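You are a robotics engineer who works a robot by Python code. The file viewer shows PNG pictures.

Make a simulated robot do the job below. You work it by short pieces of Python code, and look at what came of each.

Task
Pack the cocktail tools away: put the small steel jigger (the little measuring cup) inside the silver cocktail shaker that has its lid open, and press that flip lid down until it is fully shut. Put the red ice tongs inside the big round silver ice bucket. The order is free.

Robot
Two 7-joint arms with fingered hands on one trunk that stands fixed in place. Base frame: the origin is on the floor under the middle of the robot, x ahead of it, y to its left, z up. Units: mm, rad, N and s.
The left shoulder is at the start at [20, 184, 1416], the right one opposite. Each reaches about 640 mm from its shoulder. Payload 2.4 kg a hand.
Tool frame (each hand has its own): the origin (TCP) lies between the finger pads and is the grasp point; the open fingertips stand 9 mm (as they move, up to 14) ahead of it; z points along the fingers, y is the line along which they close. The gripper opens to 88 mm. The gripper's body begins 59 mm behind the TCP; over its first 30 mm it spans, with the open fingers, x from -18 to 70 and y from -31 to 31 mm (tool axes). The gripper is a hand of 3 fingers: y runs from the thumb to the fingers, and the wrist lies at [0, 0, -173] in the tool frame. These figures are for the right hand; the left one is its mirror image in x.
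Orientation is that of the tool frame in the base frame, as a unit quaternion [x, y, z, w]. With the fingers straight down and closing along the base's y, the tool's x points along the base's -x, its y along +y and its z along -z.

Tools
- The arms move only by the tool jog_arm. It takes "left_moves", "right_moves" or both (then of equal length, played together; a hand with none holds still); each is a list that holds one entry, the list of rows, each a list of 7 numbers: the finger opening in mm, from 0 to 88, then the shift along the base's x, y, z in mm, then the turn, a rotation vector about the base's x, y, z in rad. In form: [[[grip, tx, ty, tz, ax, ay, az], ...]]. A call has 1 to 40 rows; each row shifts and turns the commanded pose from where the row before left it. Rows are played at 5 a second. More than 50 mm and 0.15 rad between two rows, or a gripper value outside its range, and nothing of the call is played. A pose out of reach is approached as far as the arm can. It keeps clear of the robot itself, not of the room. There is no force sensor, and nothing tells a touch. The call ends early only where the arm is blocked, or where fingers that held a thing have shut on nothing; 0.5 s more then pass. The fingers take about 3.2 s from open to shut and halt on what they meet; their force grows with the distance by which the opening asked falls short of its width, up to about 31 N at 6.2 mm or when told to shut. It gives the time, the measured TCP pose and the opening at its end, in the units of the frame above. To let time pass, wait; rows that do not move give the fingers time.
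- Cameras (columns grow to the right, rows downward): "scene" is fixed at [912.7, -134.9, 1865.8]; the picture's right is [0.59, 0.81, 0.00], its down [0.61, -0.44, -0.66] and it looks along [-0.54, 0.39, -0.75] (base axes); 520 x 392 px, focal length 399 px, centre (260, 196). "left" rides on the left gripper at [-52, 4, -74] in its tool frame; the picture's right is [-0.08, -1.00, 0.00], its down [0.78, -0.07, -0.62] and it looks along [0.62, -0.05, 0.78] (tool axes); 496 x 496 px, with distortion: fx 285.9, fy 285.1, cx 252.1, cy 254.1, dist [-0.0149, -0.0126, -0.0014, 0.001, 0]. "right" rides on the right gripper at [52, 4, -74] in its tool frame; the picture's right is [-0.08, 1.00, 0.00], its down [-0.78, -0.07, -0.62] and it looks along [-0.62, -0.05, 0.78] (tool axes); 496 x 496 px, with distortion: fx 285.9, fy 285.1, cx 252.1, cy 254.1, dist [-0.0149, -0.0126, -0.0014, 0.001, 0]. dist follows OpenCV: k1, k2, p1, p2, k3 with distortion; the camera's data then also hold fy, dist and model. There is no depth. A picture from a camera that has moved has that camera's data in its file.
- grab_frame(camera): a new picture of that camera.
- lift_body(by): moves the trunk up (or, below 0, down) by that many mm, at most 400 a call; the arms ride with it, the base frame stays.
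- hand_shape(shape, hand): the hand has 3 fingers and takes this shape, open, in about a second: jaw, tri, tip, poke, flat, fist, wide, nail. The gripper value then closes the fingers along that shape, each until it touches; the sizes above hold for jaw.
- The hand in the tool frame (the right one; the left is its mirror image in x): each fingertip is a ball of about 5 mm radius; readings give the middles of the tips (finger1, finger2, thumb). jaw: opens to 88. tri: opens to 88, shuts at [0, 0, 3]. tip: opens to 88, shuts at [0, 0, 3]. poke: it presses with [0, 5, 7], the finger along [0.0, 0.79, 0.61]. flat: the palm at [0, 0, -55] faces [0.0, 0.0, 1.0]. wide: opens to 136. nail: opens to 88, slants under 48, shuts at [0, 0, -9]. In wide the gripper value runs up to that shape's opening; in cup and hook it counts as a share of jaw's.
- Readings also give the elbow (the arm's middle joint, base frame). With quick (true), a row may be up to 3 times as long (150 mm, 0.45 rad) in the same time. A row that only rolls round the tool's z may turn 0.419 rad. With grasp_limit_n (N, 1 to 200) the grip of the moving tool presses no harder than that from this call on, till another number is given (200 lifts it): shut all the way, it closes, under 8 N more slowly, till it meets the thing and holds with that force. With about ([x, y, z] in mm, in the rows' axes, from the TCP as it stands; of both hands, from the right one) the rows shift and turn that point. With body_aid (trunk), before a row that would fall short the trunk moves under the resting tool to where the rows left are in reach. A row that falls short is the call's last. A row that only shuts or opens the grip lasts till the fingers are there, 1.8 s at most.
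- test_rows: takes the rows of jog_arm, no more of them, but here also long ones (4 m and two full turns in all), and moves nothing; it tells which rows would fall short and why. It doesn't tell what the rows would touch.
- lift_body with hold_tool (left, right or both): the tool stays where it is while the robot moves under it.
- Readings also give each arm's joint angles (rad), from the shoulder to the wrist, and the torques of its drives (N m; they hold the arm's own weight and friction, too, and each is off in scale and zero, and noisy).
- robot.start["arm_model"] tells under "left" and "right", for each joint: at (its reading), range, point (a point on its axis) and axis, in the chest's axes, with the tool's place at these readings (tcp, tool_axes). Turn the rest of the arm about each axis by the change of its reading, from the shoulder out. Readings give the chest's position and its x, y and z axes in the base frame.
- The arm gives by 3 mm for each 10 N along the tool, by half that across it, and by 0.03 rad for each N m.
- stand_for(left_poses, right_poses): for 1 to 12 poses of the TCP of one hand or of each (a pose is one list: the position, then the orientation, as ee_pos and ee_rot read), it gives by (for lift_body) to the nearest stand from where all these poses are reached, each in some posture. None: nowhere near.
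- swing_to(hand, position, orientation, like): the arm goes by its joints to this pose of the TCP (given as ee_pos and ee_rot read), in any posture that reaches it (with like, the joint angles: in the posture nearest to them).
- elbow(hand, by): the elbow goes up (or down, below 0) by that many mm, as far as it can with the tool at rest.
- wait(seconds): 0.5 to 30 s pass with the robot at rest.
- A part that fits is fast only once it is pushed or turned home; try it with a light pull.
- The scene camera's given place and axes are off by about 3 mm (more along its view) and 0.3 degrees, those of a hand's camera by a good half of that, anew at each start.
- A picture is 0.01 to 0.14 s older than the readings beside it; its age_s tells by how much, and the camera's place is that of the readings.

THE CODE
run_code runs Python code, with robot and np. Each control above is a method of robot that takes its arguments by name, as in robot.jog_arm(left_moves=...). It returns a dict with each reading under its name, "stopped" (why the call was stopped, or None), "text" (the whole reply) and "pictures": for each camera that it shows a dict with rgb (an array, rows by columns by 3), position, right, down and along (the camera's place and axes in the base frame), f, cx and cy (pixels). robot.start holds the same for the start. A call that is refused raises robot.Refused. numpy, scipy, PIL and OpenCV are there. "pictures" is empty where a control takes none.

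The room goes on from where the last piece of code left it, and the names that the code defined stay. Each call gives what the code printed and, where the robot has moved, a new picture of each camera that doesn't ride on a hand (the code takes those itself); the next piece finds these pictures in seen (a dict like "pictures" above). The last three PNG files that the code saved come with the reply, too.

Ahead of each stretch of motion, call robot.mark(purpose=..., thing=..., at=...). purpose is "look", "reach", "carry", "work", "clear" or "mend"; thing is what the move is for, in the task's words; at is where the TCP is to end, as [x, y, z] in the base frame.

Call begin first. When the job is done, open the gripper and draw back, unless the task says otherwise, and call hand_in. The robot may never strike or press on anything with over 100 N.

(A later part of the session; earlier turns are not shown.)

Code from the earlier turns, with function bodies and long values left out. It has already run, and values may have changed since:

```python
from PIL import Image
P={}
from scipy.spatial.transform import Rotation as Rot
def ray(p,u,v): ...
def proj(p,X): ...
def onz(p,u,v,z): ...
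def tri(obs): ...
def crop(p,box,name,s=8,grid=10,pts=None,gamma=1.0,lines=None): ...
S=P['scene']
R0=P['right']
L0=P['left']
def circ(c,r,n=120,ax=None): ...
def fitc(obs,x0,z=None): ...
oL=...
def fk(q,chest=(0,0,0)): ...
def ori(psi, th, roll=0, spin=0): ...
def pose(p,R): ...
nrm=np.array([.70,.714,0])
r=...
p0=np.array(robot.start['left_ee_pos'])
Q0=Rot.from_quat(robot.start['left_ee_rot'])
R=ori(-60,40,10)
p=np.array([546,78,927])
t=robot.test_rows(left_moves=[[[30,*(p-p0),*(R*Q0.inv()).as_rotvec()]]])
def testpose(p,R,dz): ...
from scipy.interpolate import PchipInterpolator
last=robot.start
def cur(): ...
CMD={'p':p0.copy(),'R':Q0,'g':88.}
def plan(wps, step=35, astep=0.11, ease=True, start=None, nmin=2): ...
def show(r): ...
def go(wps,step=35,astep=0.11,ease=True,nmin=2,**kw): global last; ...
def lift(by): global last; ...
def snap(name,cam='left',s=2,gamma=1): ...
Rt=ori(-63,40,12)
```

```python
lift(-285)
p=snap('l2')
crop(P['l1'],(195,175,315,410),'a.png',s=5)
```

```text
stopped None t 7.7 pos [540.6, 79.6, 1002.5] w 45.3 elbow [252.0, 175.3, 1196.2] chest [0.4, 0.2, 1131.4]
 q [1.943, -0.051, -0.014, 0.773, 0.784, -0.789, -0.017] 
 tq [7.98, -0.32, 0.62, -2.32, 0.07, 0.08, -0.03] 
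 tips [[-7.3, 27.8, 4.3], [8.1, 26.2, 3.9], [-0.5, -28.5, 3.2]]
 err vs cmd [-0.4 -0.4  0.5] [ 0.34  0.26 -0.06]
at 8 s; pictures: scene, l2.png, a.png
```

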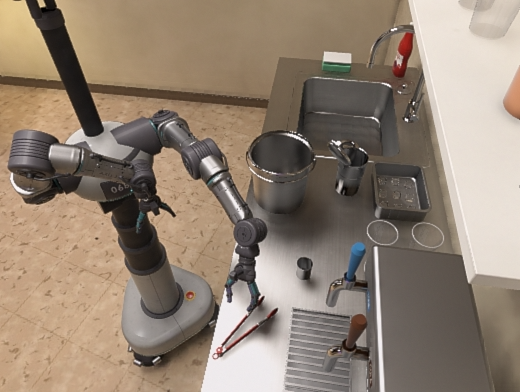

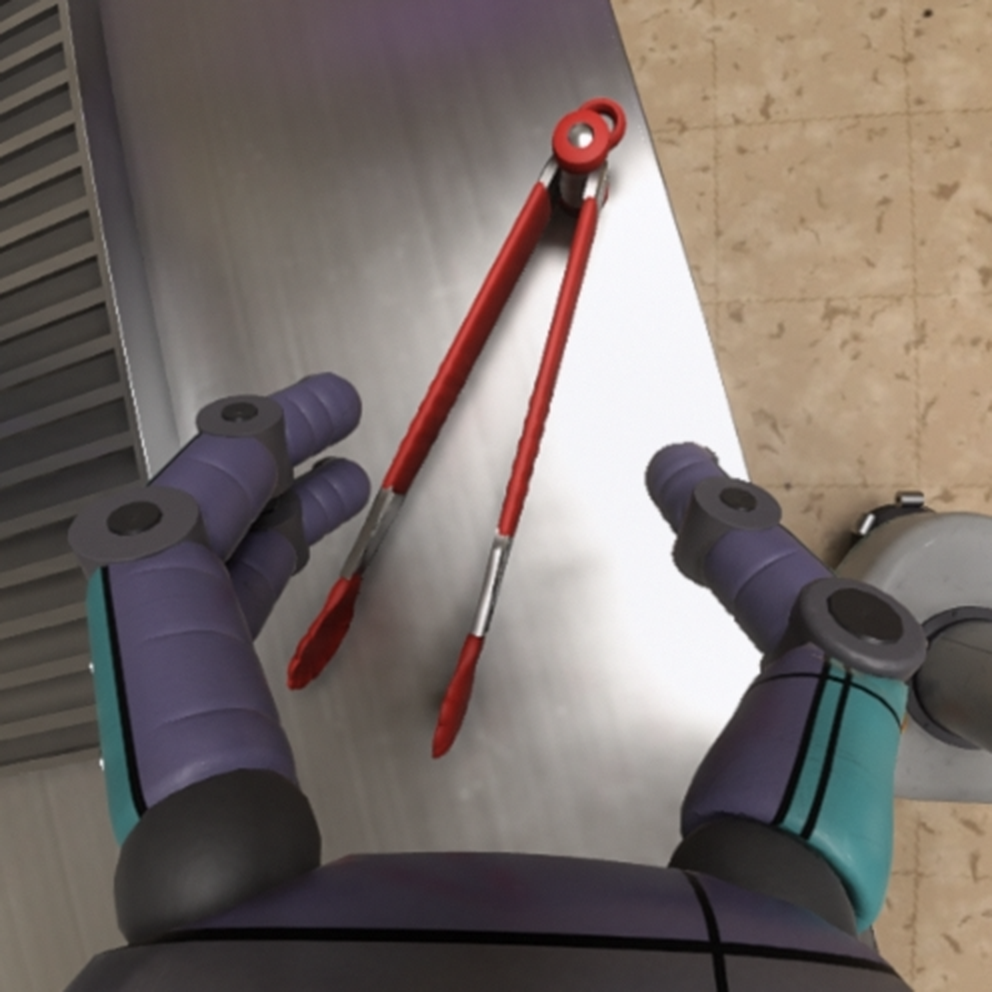

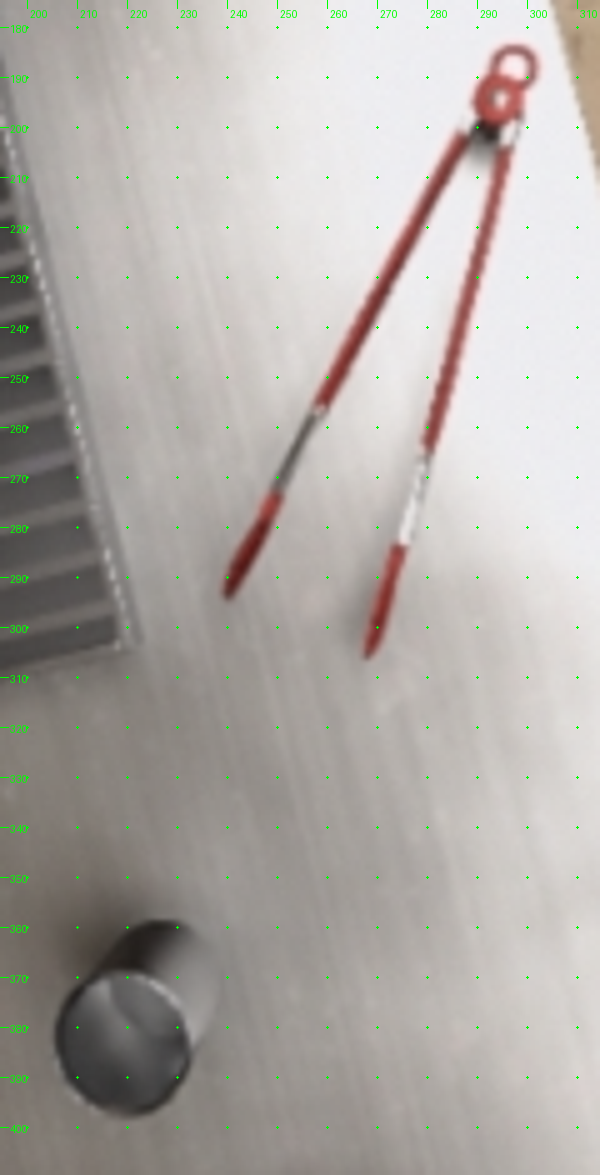

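```python
L1=P['l1'];L2=P['l2']
h=lambda u,v:(u/2-.25,v/2-.25)
F={'knob':[(S,218.6,349.3),(R0,249.3,273.5),(L1,294.3,194.2),(L2,*h(580,137))],
'tip1':[(S,263.8,295.5),(R0,331.5,245.8),(L1,268,306.3),(L2,*h(438,757))],
'tip2':[(S,277.2,307.7),(R0,333,263),(L1,239.7,294.3),(L2,*h(293,688))],
'red1':[(S,246.5,314.7),(R0,299,253.6),(L1,280,265),(L2,*h(506,535))],
'red2':[(S,257.7,324.7),(R0,301,266.6),(L1,258.5,255.6),(L2,*h(393,490))],
'neck1':[(S,255.3,305.4),(R0,313,249.8),(L1,274.7,283.3),(L2,*h(476,636))],
'neck2':[(S,267,317.5),(R0,315,265),(L1,249.8,273),(L2,*h(350,577))]}
for n,o in F.items(): print(n,tri(o),tri(o[2:]),onz(*o[3],927))
print('tray',tri([(S,291.5,306.5),(R0,346.5,266),(L1,219.5,304)]))
for z in [910,915,920]:
    print(z,'edge n',[round(onz(*o,z)@nrm,1) for o in [(L2,*h(612,5)),(L2,*h(700,310)),(L2,*h(745,465)),(L1,*h(560,180)),(L1,*h(620,388)),(L1,*h(700,680)),(S,234.3,245),(S,205.5,369),(R0,277,225),(R0,233,266)]])
oj=[(L1,u,v) for u,v in [(205.5,382),(209,373),(219,368.3),(228,372),(232.8,384),(229,393.5),(220,397.7),(210,393.5)]]
oj2=[(S,u,v) for u,v in [(296.3,263),(298.5,258.5),(303.5,256.4),(309.5,258.5),(312.4,263.5),(310,268.5),(304.5,270.3),(299,268)]]
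print('jig',fitc(oj+oj2,[529,286,21,965]),fitc(oj,[529,286,21],965))
# tool-frame camera
pc,Rc=cur()
def toolcam(p,pc,Rc):
    q=dict(p);q['position']=Rc.inv().apply(np.array(p['position'])-pc)
    for k in ['right','down','along']: q[k]=Rc.inv().apply(p[k])
    return q
TC=toolcam(L2,pc,Rc);print(TC['position'])
def onx(p,u,v,x):
    o,d=ray(p,u,v); return o+d*(x-o[0])/d[0]
print('tips px',proj(TC,last['left_fingertips'])*2)
for n,uv,x in [('f1 tip',(330,403),-8),('f2 tip',(343,485),8),('th tip',(676,473),0),('dip',(238,413),-16),('pip',(134,520),-17),('tdip',(737,500),-8),('tpip',(862,617),-9)]:
    print(n,onx(TC,*h(*uv),x))
for n,uv,x in [('f1 tip',(185,397),-8),('th tip',(803,482),0),('dip',(146,416),-16),('pip',(120,524),-17),('tdip',(838,506),-8),('tpip',(846,615),-9)]:
    print('open',n,onx(TC,*h(*uv),x))
```

```text
knob (array([579.55, -10.35, 938.85]), [1.7, 1.7, 1.3, 2.8]) (array([579.35,  -7.19, 945.5 ]), [0.8, 0.8]) [586.92 -17.71 927.  ]
tip1 (array([527.34, 158.76, 929.36]), [2.5, 1.5, 1.7, 2.8]) (array([528.68, 160.66, 928.04]), [1.3, 1.3]) [529.98 161.1  927.  ]
tip2 (array([574.38, 165.94, 930.01]), [2.5, 2.8, 1.9, 3.5]) (array([575.89, 166.55, 932.84]), [1.3, 1.3]) [578.91 169.04 927.  ]
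red1 (array([543.59,  93.99, 926.88]), [2.8, 1.2, 1.6, 2.4]) (array([544.28,  94.37, 936.13]), [1.0, 1.0]) [545.99  94.36 927.  ]
red2 (array([580.21,  99.66, 927.01]), [1.4, 2.0, 0.7, 2.3]) (array([579.9 ,  99.48, 934.51]), [0.1, 0.1]) [582.54 100.32 927.  ]
neck1 (array([536.21, 123.65, 927.36]), [1.8, 2.1, 0.9, 2.3]) (array([537.48, 123.94, 929.46]), [0.9, 0.9]) [538.52 124.36 927.  ]
neck2 (array([578.43, 129.55, 926.59]), [1.4, 2.0, 1.3, 2.3]) (array([579.02, 129.73, 930.03]), [1.0, 1.0]) [580.68 129.95 927.  ]
tray (array([591.62, 198.22, 922.71]), [3.0, 2.9, 5.1])
910 edge n [np.float64(373.5), np.float64(375.4), np.float64(375.7), np.float64(374.1), np.float64(373.9), np.float64(376.0), np.float64(372.0), np.float64(372.0), np.float64(373.3), np.float64(371.2)]
915 edge n [np.float64(374.9), np.float64(376.8), np.float64(377.1), np.float64(374.6), np.float64(374.5), np.float64(376.5), np.float64(372.9), np.float64(372.9), np.float64(370.8), np.float64(368.8)]
920 edge n [np.float64(376.3), np.float64(378.1), np.float64(378.4), np.float64(375.2), np.float64(375.0), np.float64(377.0), np.float64(373.8), np.float64(373.8), np.float64(368.4), np.float64(366.4)]
jig (array([530.98, 284.43,  20.74, 971.75]), array([ 0.2, -0.8, -0.6, -0.7, -1. , -0.1,  1.4,  1.5,  1. , -0.2, -0.4,
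       -1.3, -0.7, -0.2,  1. ,  0.9])) (array([531.04, 288.98,  21.05]), array([-0.4, -0.5,  0.4,  0.5, -0.5, -0.4,  0.5,  0.4]))
[-52.     5.27 -73.99]
tips px [[333.89 410.32]
 [351.74 492.29]
 [681.95 475.88]]
f1 tip [-8.   28.66  5.4 ]
f2 tip [ 8.   28.17  5.81]
th tip [  0.   -27.94   4.84]
dip [-16.    34.43 -13.15]
pip [-17.    35.67 -34.82]
tdip [ -8.   -29.92 -12.82]
tpip [ -9.   -36.43 -33.91]
open f1 tip [-8.   50.18  3.96]
open th tip [  0.   -50.05   4.86]
open dip [-16.    44.32 -15.34]
open pip [-17.    36.58 -35.48]
open tdip [ -8.   -44.29 -12.6 ]
open tpip [ -9.   -34.72 -33.74]
at 8 s; pictures: none, as the robot has not moved
```

```python
go([([545.5,83,955],Rt,18)],step=14)
p=snap('l3')
print(proj(p,[[547.6,81.7,935],[544.5,94.3,935]])*2)
```

```text
6 rows
stopped None t 9.3 pos [545.2, 83.1, 954.5] w 18.2 elbow [256.9, 175.0, 1154.5] chest [0.4, 0.2, 1131.4]
 q [1.775, -0.035, 0.003, 0.642, 0.78, -0.761, -0.049] 
 tq [8.99, -0.06, 0.45, -1.83, 0.05, 0.01, -0.03] 
 tips [[-8.1, 13.9, 3.5], [7.3, 13.5, 3.1], [-0.1, -15.6, 2.8]]
 err vs cmd [-0.3  0.1 -0.5] [ 0.34  0.26 -0.06]
[[518.2  480.13]
 [498.91 544.11]]
at 9 s; pictures: scene, l3.png
```

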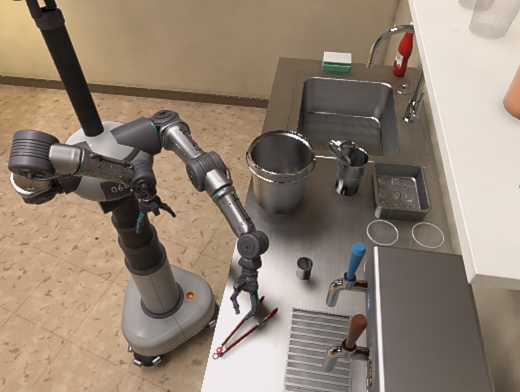

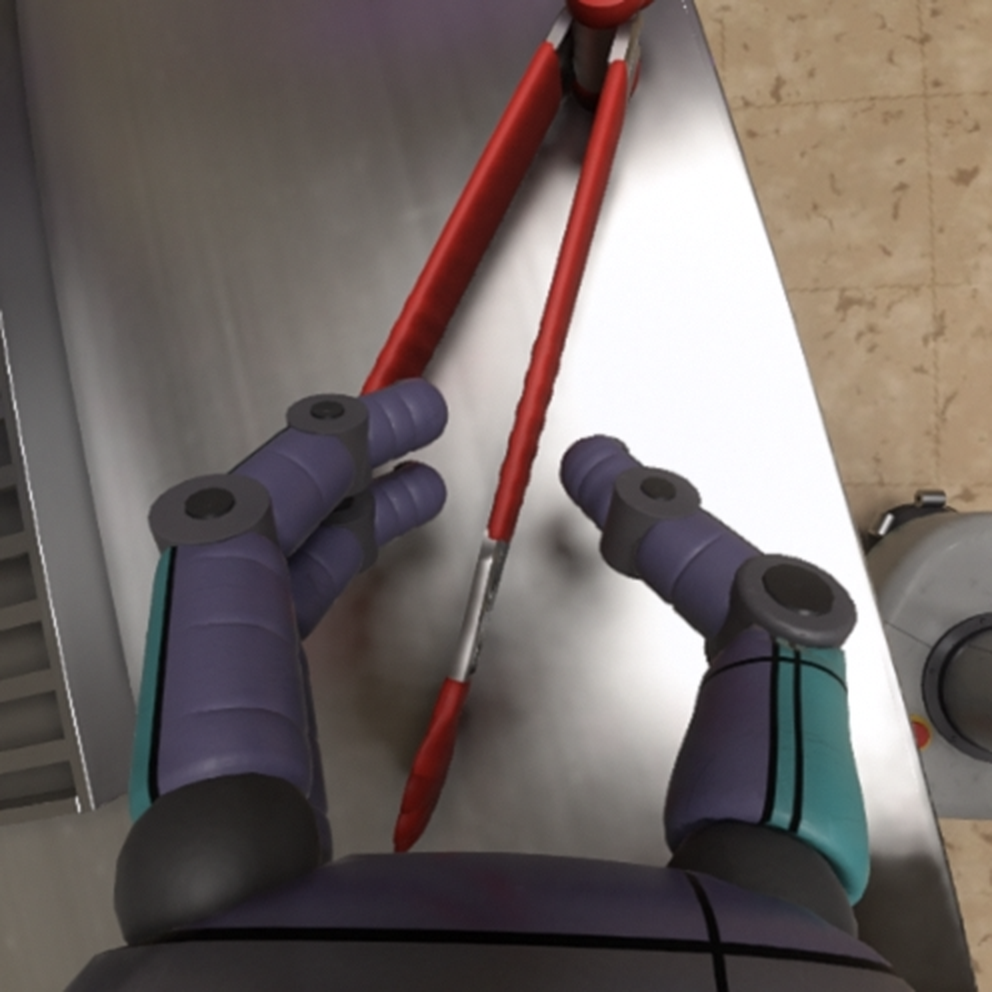

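```python
def go2(wps,extra,step=35,astep=0.11,nmin=2,**kw):
    global last
    rows,pp,RR=plan(wps,step,astep,nmin=nmin)
    rows=rows+[[float(g),0,0,0,0,0,0] for g in extra]
    t=robot.test_rows(left_moves=[rows])
    if 'every row is in reach' not in t['text']:
        print('NOT MOVED',t['text']);return False
    last=robot.jog_arm(left_moves=[rows],**kw)
    CMD.update(p=pp[-1].copy(),R=RR[-1],g=rows[-1][0]);print(len(rows),'rows');show(last)
    return last['stopped'] is None
go2([([546.3,82,929],Rt,18)],[0],step=14,grasp_limit_n=22)
p=snap('l4')
```

```text
5 rows
stopped None t 11.8 pos [545.7, 79.9, 928.2] w 2.6 elbow [261.1, 175.4, 1131.3] chest [0.6, 0.2, 1131.4]
 q [1.674, -0.037, 0.009, 0.552, 0.777, -0.75, -0.054] 
 tq [8.66, -0.29, 0.43, -2.46, 0.08, 0.03, -0.01] 
 tips [[-7.7, 7.7, 3.2], [7.5, 7.0, 2.7], [0.4, -2.0, 1.5]]
 err vs cmd [-0.6 -2.1 -0.8] [ 0.34  0.26 -0.06]
at 12 s; pictures: scene, l4.png
```

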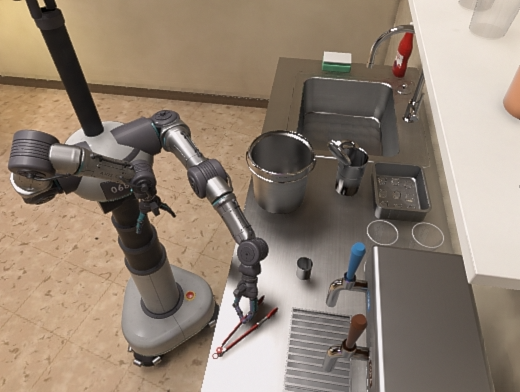

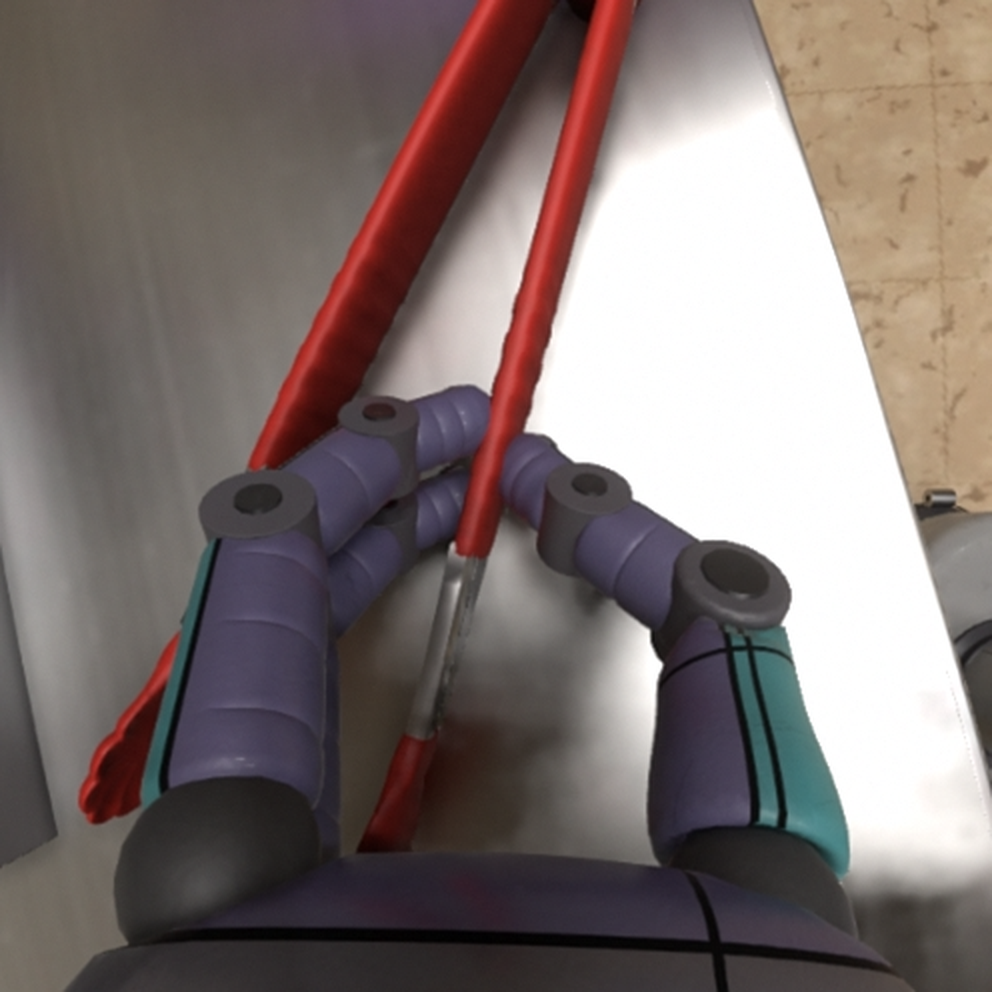

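```python
pg,Rg=cur()
robot.mark(purpose='carry',thing='red ice tongs',at=[265,425,1020])
lift(90)
p=snap('l5')
s=robot.grab_frame(camera='scene')['pictures']['scene'];P['s5']=s
crop(s,(195,270,305,385),'a.png')
r5=snap('r5','right')
```

```text
stopped None t 13.4 pos [545.9, 82.4, 1016.8] w 3.0 elbow [256.5, 174.3, 1221.5] chest [0.6, 0.1, 1220.9]
 q [1.679, -0.038, -0.007, 0.564, 0.81, -0.745, -0.075] 
 tq [9.57, 0.34, 0.66, -2.2, 0.14, 0.04, -0.05] 
 tips [[-7.7, 7.7, 3.2], [7.5, 7.0, 2.7], [-0.2, -2.5, 1.3]]
 err vs cmd [-0.4  0.4 -2.2] [-0.04 -0.2   0.12]
at 13 s; pictures: scene, l5.png, a.png, r5.png
```

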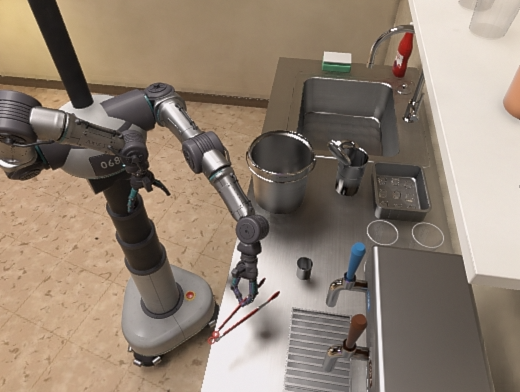

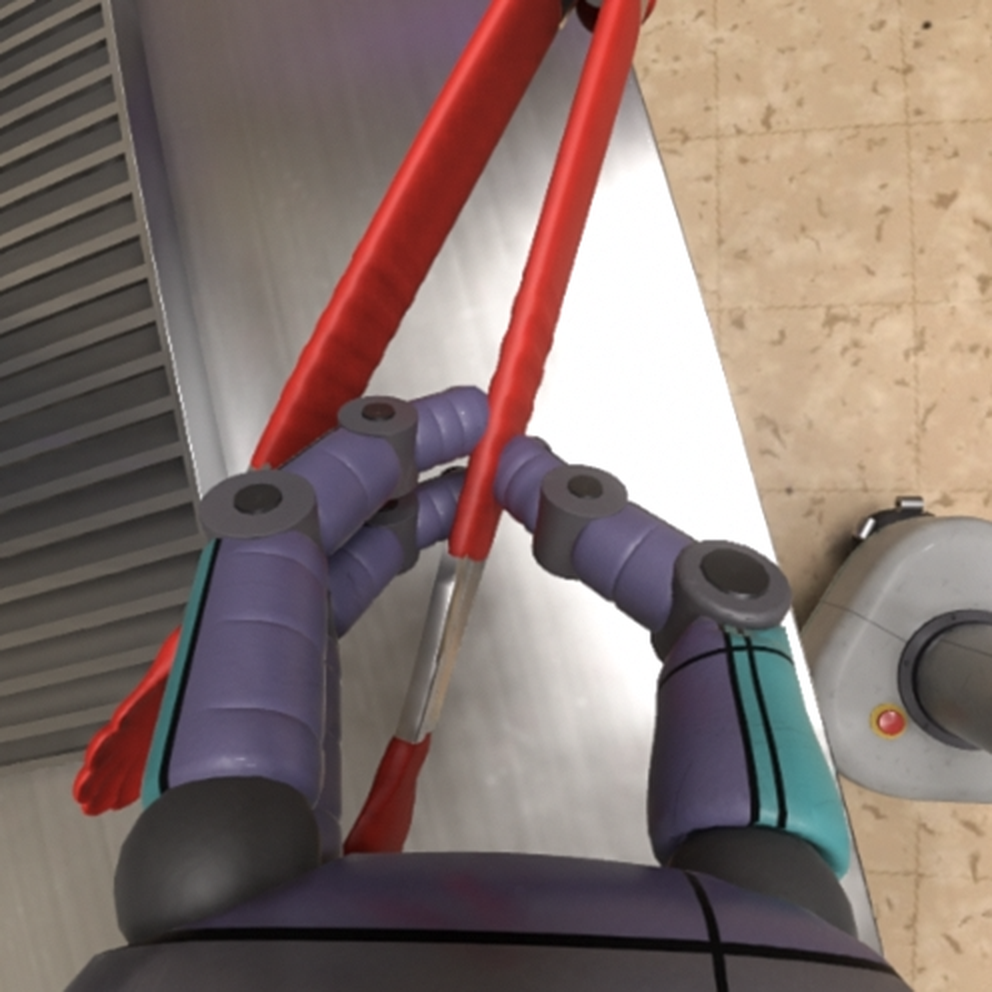

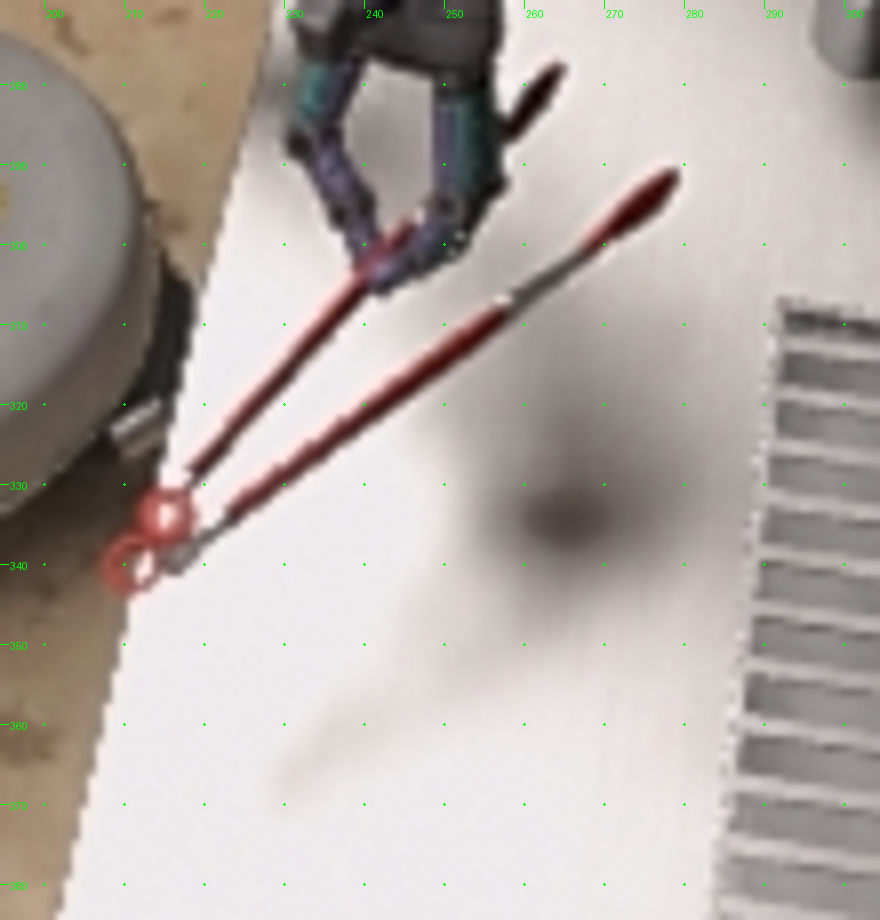

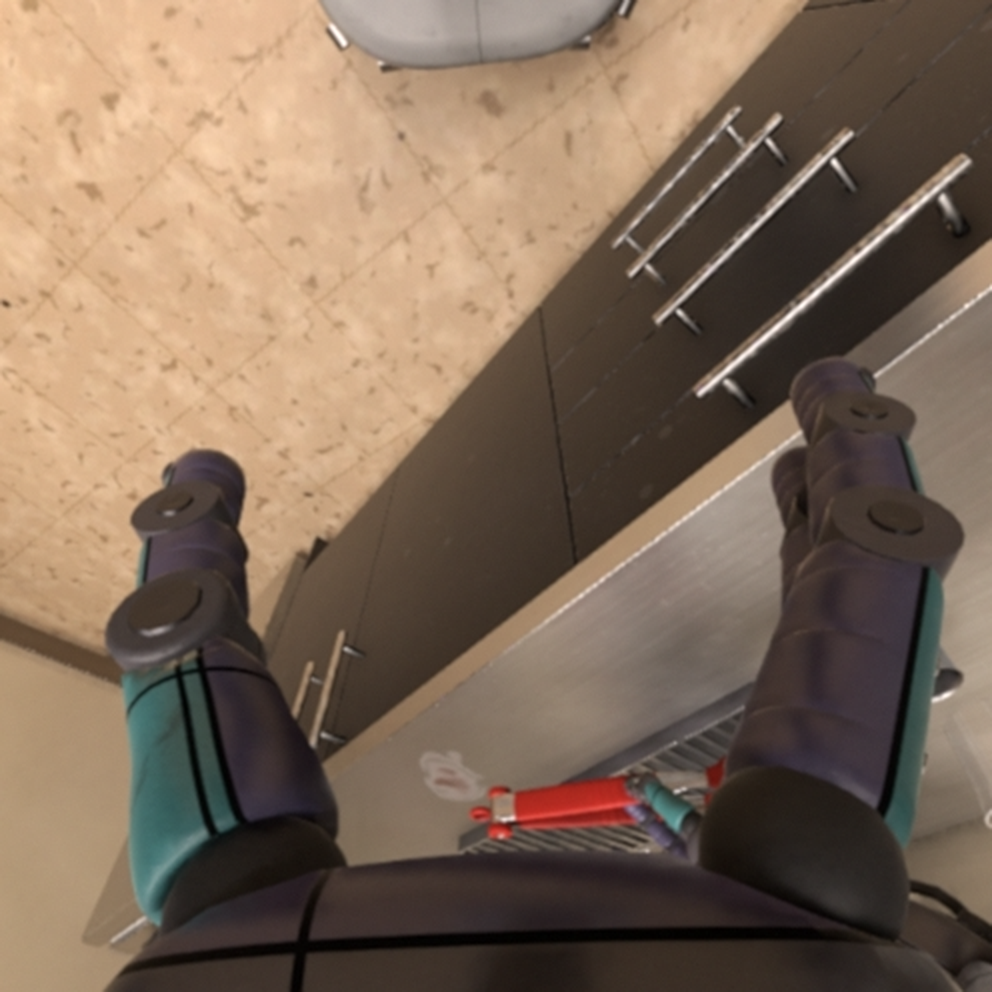

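```python
pc,Rc=cur();S5=P['s5'];L5=P['l5']
W={'ring':tri([(S5,211,340),(r5,*h(481,814))]),'knob':tri([(S5,215.3,333.8),(r5,*h(500,836))]),
'tip2':tri([(S5,279.2,290.8),(L5,*h(85,808))]),'neck1':tri([(S5,256,288.5),(L5,*h(411,738))]),'red1':tri([(S5,246,297.5),(L5,*h(467,556))])}
for k,v in W.items(): print(k,v)
# tongs points in world now (approx) -> tool frame
Wp={'ringend':[581,-31,1013],'knobT':[579,-11,1029],'knobB':[577,-11,999],'tip1':[526,158,1020],'tip2':[573,166,1015]}
TT={k:Rc.inv().apply(np.array(v)-pc) for k,v in Wp.items()};print(TT)
print(proj(S5,list(Wp.values())))
B=np.array([265.5,412]);
hand={'cam':[-70,15,-74],'cam2':[-70,-12,-91],'b1':[18,35,-60],'b2':[18,-35,-60],'b3':[-18,40,-35],'wr':[0,0,-173]}
for psi in [-70,-90,-110]:
  for th in [0,-5,-10]:
    R=ori(psi,th,0)
    pts={k:R.apply(v) for k,v in {**TT,**hand}.items()}
    ax=(pts['tip1']+pts['tip2'])/2-pts['ringend']
    print(psi,th,'incl',np.degrees(np.arcsin(ax[2]/np.linalg.norm(ax))).round(),{k:v.round() for k,v in pts.items() if k in('ringend','knobB','tip1','tip2','cam')})
```

```text
ring (array([ 578.41,  -23.13, 1013.57]), [0.6, 0.6])
knob (array([ 578.14,  -10.22, 1028.46]), [1.0, 1.0])
tip2 (array([ 576.6 ,  163.19, 1026.02]), [0.4, 0.4])
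neck1 (array([ 537.68,  124.95, 1020.06]), [0.5, 0.5])
red1 (array([ 543.82,   94.33, 1021.16]), [2.2, 2.2])
{'ringend': array([-89.78, -20.84,  74.9 ]), 'knobT': array([-84.56, -10.29,  52.07]), 'knobB': array([-65.2 , -18.35,  73.62]), 'tip1': array([ 58.64,  17.08, -48.9 ]), 'tip2': array([ 57.01,  60.48, -28.61])}
[[208.79 343.05]
 [215.62 333.99]
 [216.28 338.74]
 [264.53 277.45]
 [279.1  291.12]]
-70 0 incl 36.0 {'ringend': array([ 11., -91., -75.]), 'knobB': array([  5., -68., -74.]), 'tip1': array([-4., 61., 49.]), 'tip2': array([37., 74., 29.]), 'cam': array([ 38., -61.,  74.])}
-70 -5 incl 40.0 {'ringend': array([  9., -85., -82.]), 'knobB': array([  3., -61., -79.]), 'tip1': array([-2., 57., 54.]), 'tip2': array([38., 72., 33.]), 'cam': array([ 40., -66.,  68.])}
-70 -10 incl 45.0 {'ringend': array([  6., -78., -89.]), 'knobB': array([  0., -55., -84.]), 'tip1': array([-1., 52., 58.]), 'tip2': array([39., 69., 38.]), 'cam': array([ 42., -72.,  61.])}
-90 0 incl 36.0 {'ringend': array([-21., -90., -75.]), 'knobB': array([-18., -65., -74.]), 'tip1': array([17., 59., 49.]), 'tip2': array([60., 57., 29.]), 'cam': array([ 15., -70.,  74.])}
-90 -5 incl 40.0 {'ringend': array([-21., -83., -82.]), 'knobB': array([-18., -59., -79.]), 'tip1': array([17., 54., 54.]), 'tip2': array([60., 54., 33.]), 'cam': array([ 15., -76.,  68.])}
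-90 -10 incl 45.0 {'ringend': array([-21., -75., -89.]), 'knobB': array([-18., -51., -84.]), 'tip1': array([17., 49., 58.]), 'tip2': array([60., 51., 38.]), 'cam': array([ 15., -82.,  61.])}
-110 0 incl 36.0 {'ringend': array([-50., -77., -75.]), 'knobB': array([-40., -55., -74.]), 'tip1': array([36., 49., 49.]), 'tip2': array([76., 33., 29.]), 'cam': array([-10., -71.,  74.])}
-110 -5 incl 40.0 {'ringend': array([-48., -71., -82.]), 'knobB': array([-37., -49., -79.]), 'tip1': array([35., 45., 54.]), 'tip2': array([75., 30., 33.]), 'cam': array([-12., -77.,  68.])}
-110 -10 incl 45.0 {'ringend': array([-45., -64., -89.]), 'knobB': array([-35., -42., -84.]), 'tip1': array([33., 40., 58.]), 'tip2': array([74., 27., 38.]), 'cam': array([-14., -82.,  61.])}
at 13 s; pictures: none, as the robot has not moved
```

```python
from scipy.optimize import minimize
import itertools
Wp={'ringend':[580,-30,1013],'knobT':[579,-17,1030],'knobB':[578,-17,998],'t1':[528,158,1022],'t1a':[531,146,1035],'t1b':[531,146,1009],'t2':[576,164,1025],'t2a':[577,151,1038],'t2b':[577,151,1012]}
TT=np.array([Rc.inv().apply(np.array(v)-pc) for v in Wp.values()])
def box(xs,ys,zs): return np.array(list(itertools.product(xs,ys,zs)),float)
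def handpts(w):
    yp=max(26+ (w/45)*10,26) if w<45 else 36
    H=[box([-70,-50,-30],[-18,4,26],[-92,-75,-58]),box([-18,18],[-31,31],[-58,-75,-90]),box([-18,0,18],[yp+9],[-34,-48]),box([-10,10],[-yp-9],[-34,-48]),box([-15,15],[w/2+10],[5]),box([-5,5],[-w/2-11],[5]),box([-16,16],[(w/2+5)*.6+yp*.4+8],[-12]),box([-8,8],[-((w/2+5)*.6+yp*.4+8)],[-12])]
    for z,r in [(-92,30),(-105,30),(-118,32),(-135,36),(-150,42),(-173,45),(-195,40)]: H.append(circ([0,0,z],r,17))
    return np.vstack(H)
def bclear(X):
    r=np.linalg.norm(X[:,:2]-B,axis=1);z=X[:,2]
    rin=77+(np.clip(z,915,1100)-915)/185*8
    return np.where(z<=1102,rin-r,np.hypot(np.maximum(np.maximum(rin-r,r-97),0),z-1102))
HP=handpts(20)
for psi in [-80,-100]:
 for th in [-5,-10,-15,-20,-25,-30]:
  best=None
  for ro in [-15,-10,-5,0,5,10,15,20]:
    R=ori(psi,th,ro);A=R.apply(np.vstack([TT,HP]));z=925-A[:3,2].min()
    f=lambda x:-bclear(A+[x[0],x[1],z]).min()
    s=minimize(f,B,method='Nelder-Mead')
    if best is None or s.fun<best[0]: best=(s.fun,ro,s.x,z,bclear(A+[*s.x,z])[:9].round())
  print(psi,th,best)
```

```text
-80 -5 (np.float64(-7.869433524094049), 10, array([250.48, 425.19]), np.float64(1010.8094068411175), array([ 8.,  8., 27., 16., 33., 15.,  8., 23., 10.]))
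-80 -10 (np.float64(-7.9600308544767415), 0, array([242.72, 426.87]), np.float64(1013.6455264447884), array([ 8., 10., 23., 18., 36., 15.,  8., 23., 10.]))
-80 -15 (np.float64(-7.707461194894009), -5, array([235.36, 431.73]), np.float64(1017.219897945006), array([ 8., 12., 19., 17., 35., 13.,  8., 24.,  9.]))
-80 -20 (np.float64(-6.8766925688660905), -5, array([232.9 , 437.63]), np.float64(1022.6480257322935), array([14., 19., 21., 17., 34., 11.,  7., 23.,  7.]))
-80 -25 (np.float64(-6.2405351045982655), -10, array([232.8 , 439.84]), np.float64(1024.288631286222), array([ 9., 18., 13., 21., 38., 14.,  6., 22.,  6.]))
-80 -30 (np.float64(-5.936936307084906), 20, array([255.24, 448.45]), np.float64(1034.1962206803676), array([64., 58., 57., 23., 39., 14., 12., 25.,  6.]))
-100 -5 (np.float64(-7.869433524496145), 10, array([255.9 , 429.53]), np.float64(1010.8094068411175), array([ 8.,  8., 27., 16., 33., 15.,  8., 23., 10.]))
-100 -10 (np.float64(-7.9600308306903145), 0, array([249.18, 433.77]), np.float64(1013.6455264447884), array([ 8., 10., 23., 18., 36., 15.,  8., 23., 10.]))
-100 -15 (np.float64(-7.7074587998308175), -5, array([243.93, 440.85]), np.float64(1017.219897945006), array([ 8., 12., 19., 17., 35., 13.,  8., 24.,  9.]))
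-100 -20 (np.float64(-6.8766913438329595), -5, array([243.63, 447.24]), np.float64(1022.6480257322935), array([14., 19., 21., 17., 34., 11.,  7., 23.,  7.]))
-100 -25 (np.float64(-6.240534964720496), -10, array([244.3 , 449.35]), np.float64(1024.288631286222), array([ 9., 18., 13., 21., 38., 14.,  6., 22.,  6.]))
-100 -30 (np.float64(-5.936936307244224), 20, array([268.32, 449.76]), np.float64(1034.1962206803676), array([64., 58., 57., 23., 39., 14., 12., 25.,  6.]))
at 13 s; pictures: none, as the robot has not moved
```

```python
def camat(p,R):
    q=dict(TC);q['position']=np.array(p)+R.apply(TC['position'])
    for k in ['right','down','along']: q[k]=R.apply(TC[k])
    return q
def bestxy(R,zlow=925):
    A=R.apply(np.vstack([TT,HP]));z=zlow-A[:3,2].min()
    s=minimize(lambda x:-bclear(A+[x[0],x[1],z]).min(),B,method='Nelder-Mead');return np.r_[s.x,z],-s.fun
for psi in [-63,-70,-75,-80]:
    R=ori(psi,-10,0);pb,c=bestxy(R);pa=pb.copy();pa[2]=1205
    print(psi,pb,c,(proj(camat(pa,R),[[364,603,1050],[360,530,1130],[364,603,912],[265,412,915]])*2).round().tolist())
Rb=ori(-72,-10,0);pb,c=bestxy(Rb);print(pb)
wps=[([470,200,1150],ori(-66,22,7),0),([340,350,1222],ori(-70,0,2),0),([pb[0],pb[1],1205],Rb,0)]
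rows,pp,RR=plan(wps,step=32)
for p_,R_ in zip(pp,RR):
    X=R_.apply(np.vstack([TT,HP]))+p_
    r=np.linalg.norm(X[:,:2]-B,axis=1);d=np.hypot(np.maximum(np.abs(r-91)-6,0),np.maximum(X[:,2]-1102,0))
    print(p_.round(),X[:,2].min().round(),d.min().round(),(X@nrm).max().round())
print(robot.test_rows(left_moves=[rows])['text'])
```

```text
-63 [ 239.36  419.56 1013.65] 7.960030847737656 [[78.0, 374.0], [-31.0, 364.0], [190.0, 244.0], [478.0, 18.0]]
-70 [ 240.48  422.69 1013.65] 7.960030853246607 [[130.0, 410.0], [25.0, 409.0], [225.0, 277.0], [478.0, 18.0]]
-75 [ 241.51  424.83 1013.65] 7.960030852066879 [[167.0, 433.0], [65.0, 437.0], [251.0, 298.0], [478.0, 17.0]]
-80 [ 242.72  426.87 1013.65] 7.9600308544767415 [[202.0, 452.0], [103.0, 461.0], [276.0, 316.0], [478.0, 17.0]]
[ 240.87  423.56 1013.65]
[ 546.   82. 1019.] 1000.0 181.0 520.0
[ 543.   88. 1028.] 1007.0 179.0 523.0
[ 536.  101. 1047.] 1023.0 178.0 527.0
[ 525.  120. 1071.] 1042.0 178.0 532.0
[ 513.  138. 1093.] 1060.0 181.0 537.0
[ 500.  157. 1114.] 1075.0 184.0 542.0
[ 487.  177. 1132.] 1089.0 173.0 546.0
[ 472.  197. 1148.] 1100.0 158.0 550.0
[ 457.  217. 1162.] 1110.0 144.0 554.0
[ 440.  239. 1177.] 1119.0 135.0 558.0
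[ 422.  262. 1190.] 1128.0 131.0 561.0
[ 403.  285. 1203.] 1136.0 122.0 564.0
[ 383.  307. 1213.] 1142.0 115.0 566.0
[ 362.  329. 1219.] 1145.0 103.0 566.0
[ 341.  349. 1222.] 1144.0 73.0 566.0
[ 319.  368. 1221.] 1140.0 48.0 564.0
[ 295.  387. 1219.] 1135.0 33.0 560.0
[ 270.  405. 1214.] 1127.0 27.0 555.0
[ 250.  418. 1208.] 1120.0 22.0 550.0
[ 241.  424. 1205.] 1116.0 21.0 547.0
every row is in reach
left fingertips at the last pose, as now bent (base frame): [[249.0, 418.0, 1201.0], [244.0, 433.0, 1204.0], [238.0, 423.0, 1204.0]]
at 13 s; pictures: scene
```

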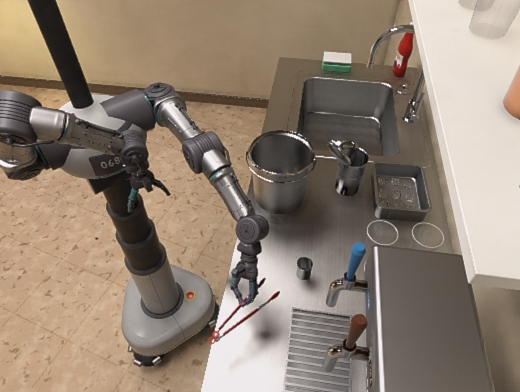

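```python
Rb=ori(-75,-10,0);pb,c=bestxy(Rb)
robot.mark(purpose='carry',thing='red ice tongs',at=[float(v) for v in pb])
go([([458,190,1150],ori(-67,22,7),0),([332,342,1222],ori(-72,0,2),0),([pb[0],pb[1],1205],Rb,0)],step=32)
p=snap('l6');s=snap('s6','scene',3)
crop(p,(0,120,170,290),'a.png',s=6,gamma=0.8)
```

```text
19 rows
stopped None t 17.7 pos [240.5, 424.9, 1204.9] w 2.0 elbow [116.1, 232.8, 1439.3] chest [0.3, 0.4, 1221.3]
 q [2.812, 0.11, -0.843, 1.677, 0.033, -1.068, -0.576] 
 tq [4.34, -3.69, -0.17, -2.37, -0.12, -0.05, 0.03] 
 tips [[-7.5, 5.0, 2.8], [7.5, 5.9, 2.3], [-0.3, -3.9, 1.5]]
 err vs cmd [-1.01  0.07 -0.1 ] [-0.22 -0.29  0.07]
at 18 s; pictures: scene, l6.png, s6.png, a.png
```

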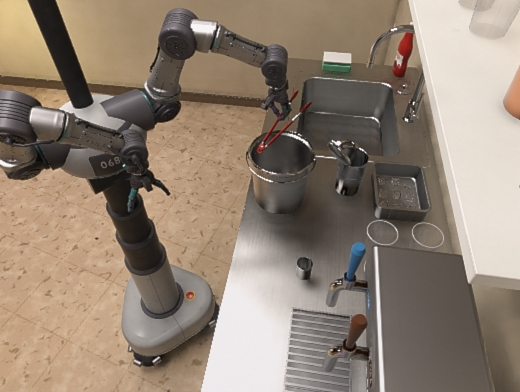

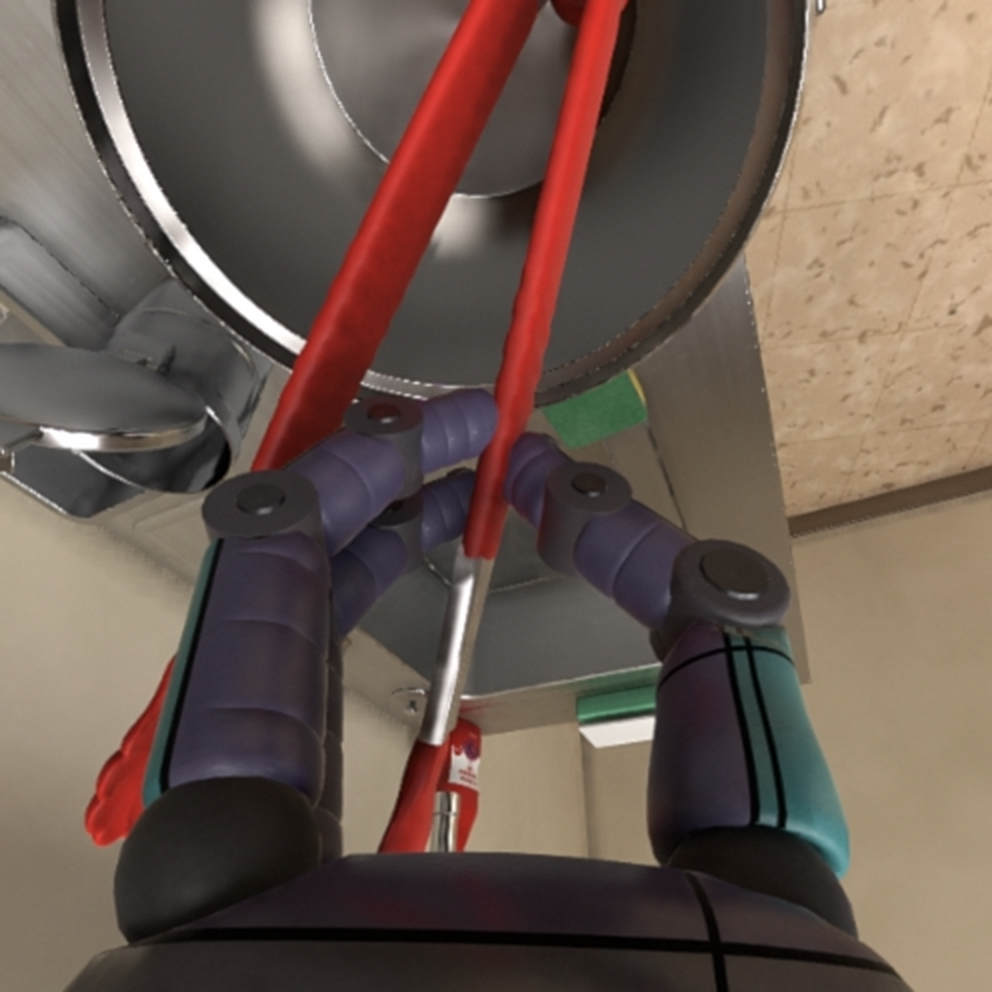

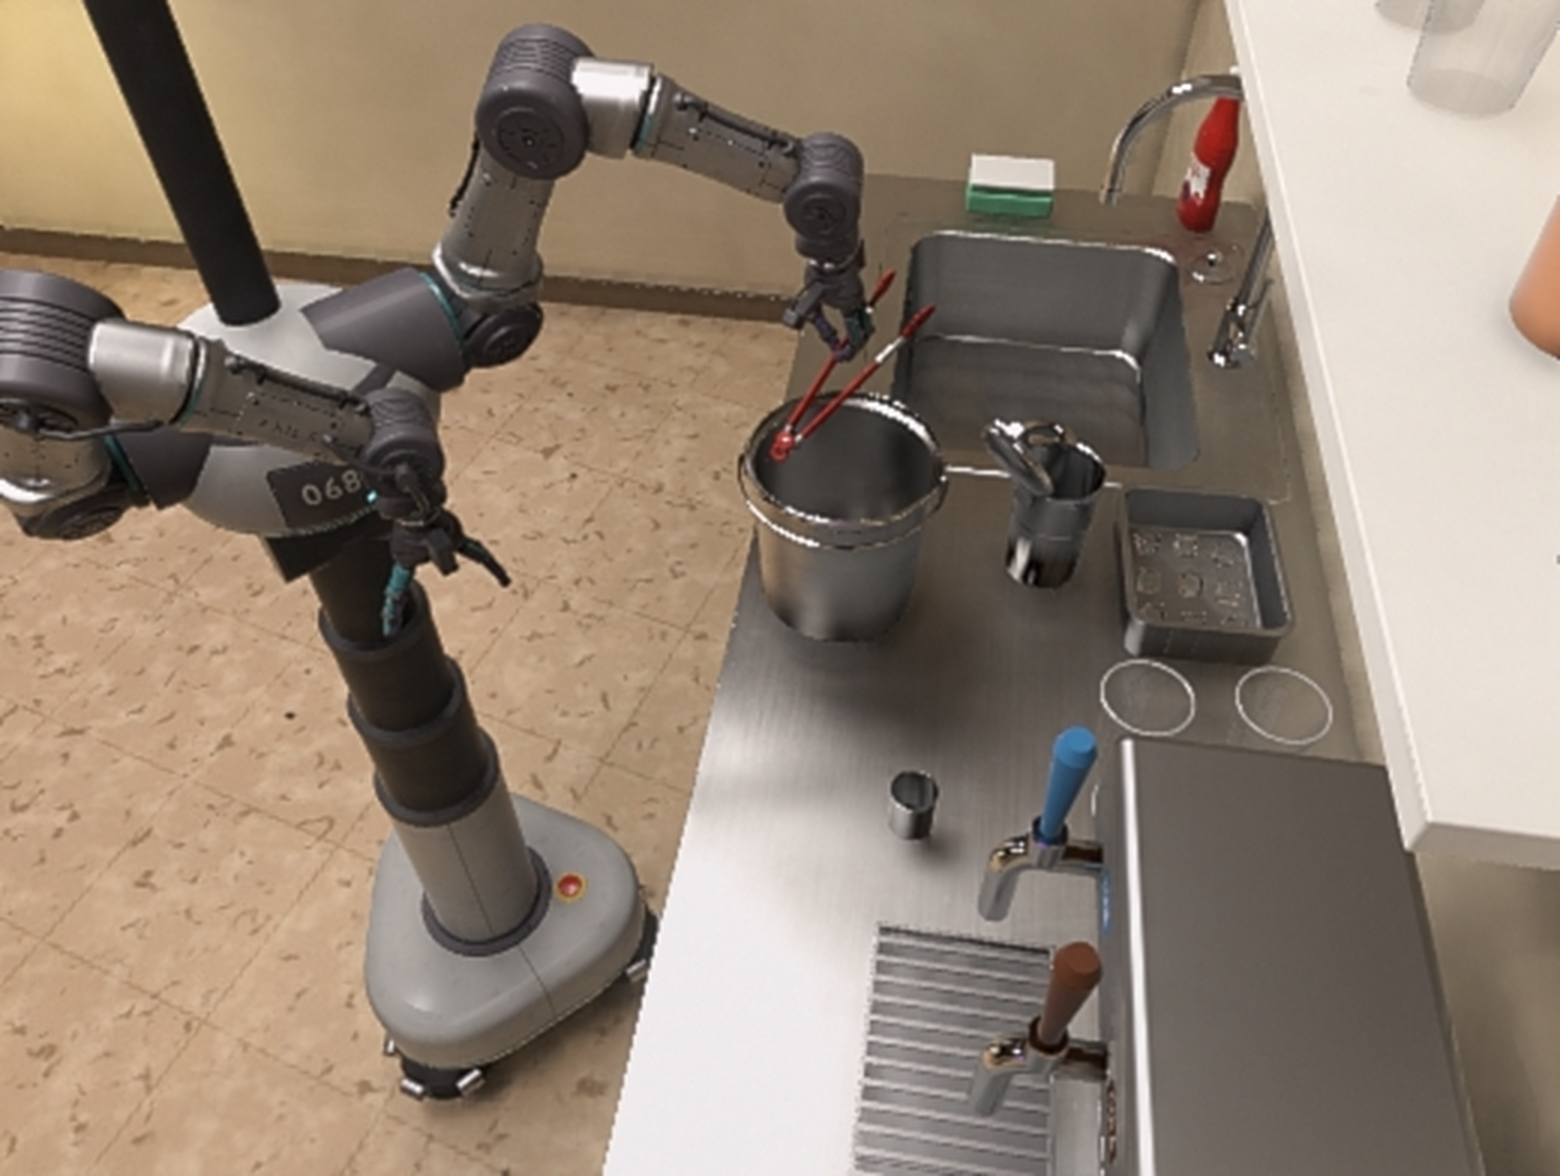

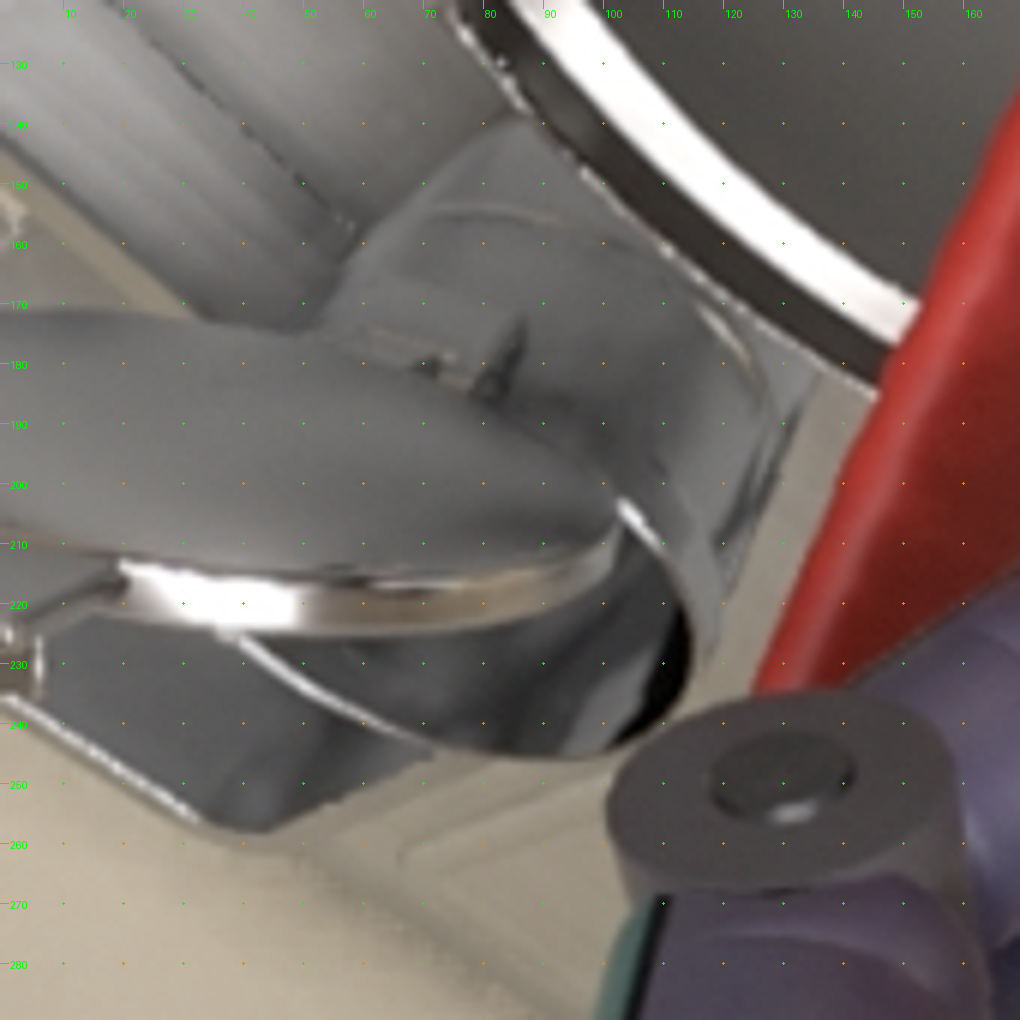

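```python
L6=P['l6'];S6=P['s6'];pc,Rc=cur()
in6=[(L6,*h(u,v)) for u,v in [(105,5),(117,80),(150,165),(195,240),(250,300),(300,338),(375,371),(440,384),(560,366),(640,318),(700,250),(745,165),(763,90),(768,10)]]
in0=[(L0,u,v) for u,v in [(79.5,10),(82,40),(92,70),(113,101),(140,120),(176,128),(210,122),(235,103),(249,75),(255,35),(252,5)]]
for z in [1085,1095,1105]: print(z,fitc(in6,[265,412,85],z),fitc(in0,[265,412,85],z)[0])
print(fitc(in6+in0,[265,412,85,1100]))
out6=[(L6,*h(u,v)) for u,v in [(54,5),(75,105),(125,205),(190,295),(280,362),(560,403),(690,320),(748,245),(790,150),(810,20)]]
print('out',fitc(out6+oL,[265,412,95,1100]))
b6=[(L6,*h(u,v)) for u,v in [(308,10),(322,70),(350,125),(385,162),(465,196),(505,195),(540,183),(615,90),(633,20)]]
b0=[(L0,u,v) for u,v in [(141.5,25),(150,60),(176,87),(200,93.5),(225,86),(242,65),(248.5,35)]]
for z in [914,920,930]: print('bot',z,fitc(b6,[265,412,78],z),fitc(b0,[265,412,78],z)[0])
X=Rc.apply(TT)+pc
crop(S6,(240,75,330,170),'a.png',s=10,pts=proj(S6,X))
crop(L6,(0,0,496,496),'b.png',s=2,grid=0,pts=proj(L6,X))
print(X)
```

```text
1085 (array([265.88, 414.98,  87.52]), array([-0.1,  0.1, -0.3,  0.1,  0.2,  0.4, -0.4, -0.3, -0.1,  0.2,  0. ,
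        0.5, -0. , -0.4])) [266.18 416.08  87.9 ]
1095 (array([265.67, 412.22,  82.78]), array([-0. ,  0.1, -0.2,  0.1,  0.2,  0.4, -0.4, -0.3, -0.1,  0.1,  0. ,
        0.5, -0. , -0.4])) [266.55 413.71  85.43]
1105 (array([265.46, 409.45,  78.04]), array([-0. ,  0.1, -0.2,  0.1,  0.2,  0.4, -0.4, -0.2, -0.1,  0.1,  0. ,
        0.5, -0. , -0.4])) [266.93 411.33  82.96]
(array([ 265.82,  416.34,   88.42, 1082.54]), array([ 0.3,  0.4, -0.2, -0. , -0. ,  0.1, -0.8, -0.7, -0.4,  0.1,  0.2,
        0.9,  0.4,  0.1, -1.6, -0.2,  1.4,  2.8,  0.8, -2.6, -1.4,  0.2,
       -0.4, -0.1,  0.9]))
out (array([ 266.15,  414.79,   93.94, 1097.14]), array([-0.6, -0. , -0.8,  0.6, -1.2,  1.1,  1. ,  0.9,  0.4, -0.8, -0.8,
        0.2,  1.9,  0.3, -0.3, -1.6, -1.3, -2.2, -0.5,  1.5,  2.3]))
bot 914 (array([266.67, 416.6 ,  78.07]), array([ 0.2, -0. ,  0.2, -0.3, -0.7,  0.2,  0.9, -0.6,  0.1])) [268.4  415.39  78.61]
bot 920 (array([266.59, 415.71,  76.75]), array([ 0.2, -0. ,  0.2, -0.3, -0.7,  0.2,  0.9, -0.6,  0.1])) [268.53 414.44  77.72]
bot 930 (array([266.46, 414.23,  74.55]), array([ 0.2, -0. ,  0.2, -0.3, -0.7,  0.2,  0.9, -0.6,  0.1])) [268.74 412.85  76.22]
[[ 239.81  346.97 1116.93]
 [ 249.03  345.17 1136.19]
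 [ 235.5   366.45 1116.46]
 [ 246.45  475.96 1263.39]
 [ 251.11  458.64 1262.76]
 [ 240.83  475.99 1246.34]
 [ 291.48  482.28 1246.62]
 [ 294.12  464.06 1246.3 ]
 [ 283.84  481.41 1229.89]]
at 18 s; pictures: a.png, b.png
```

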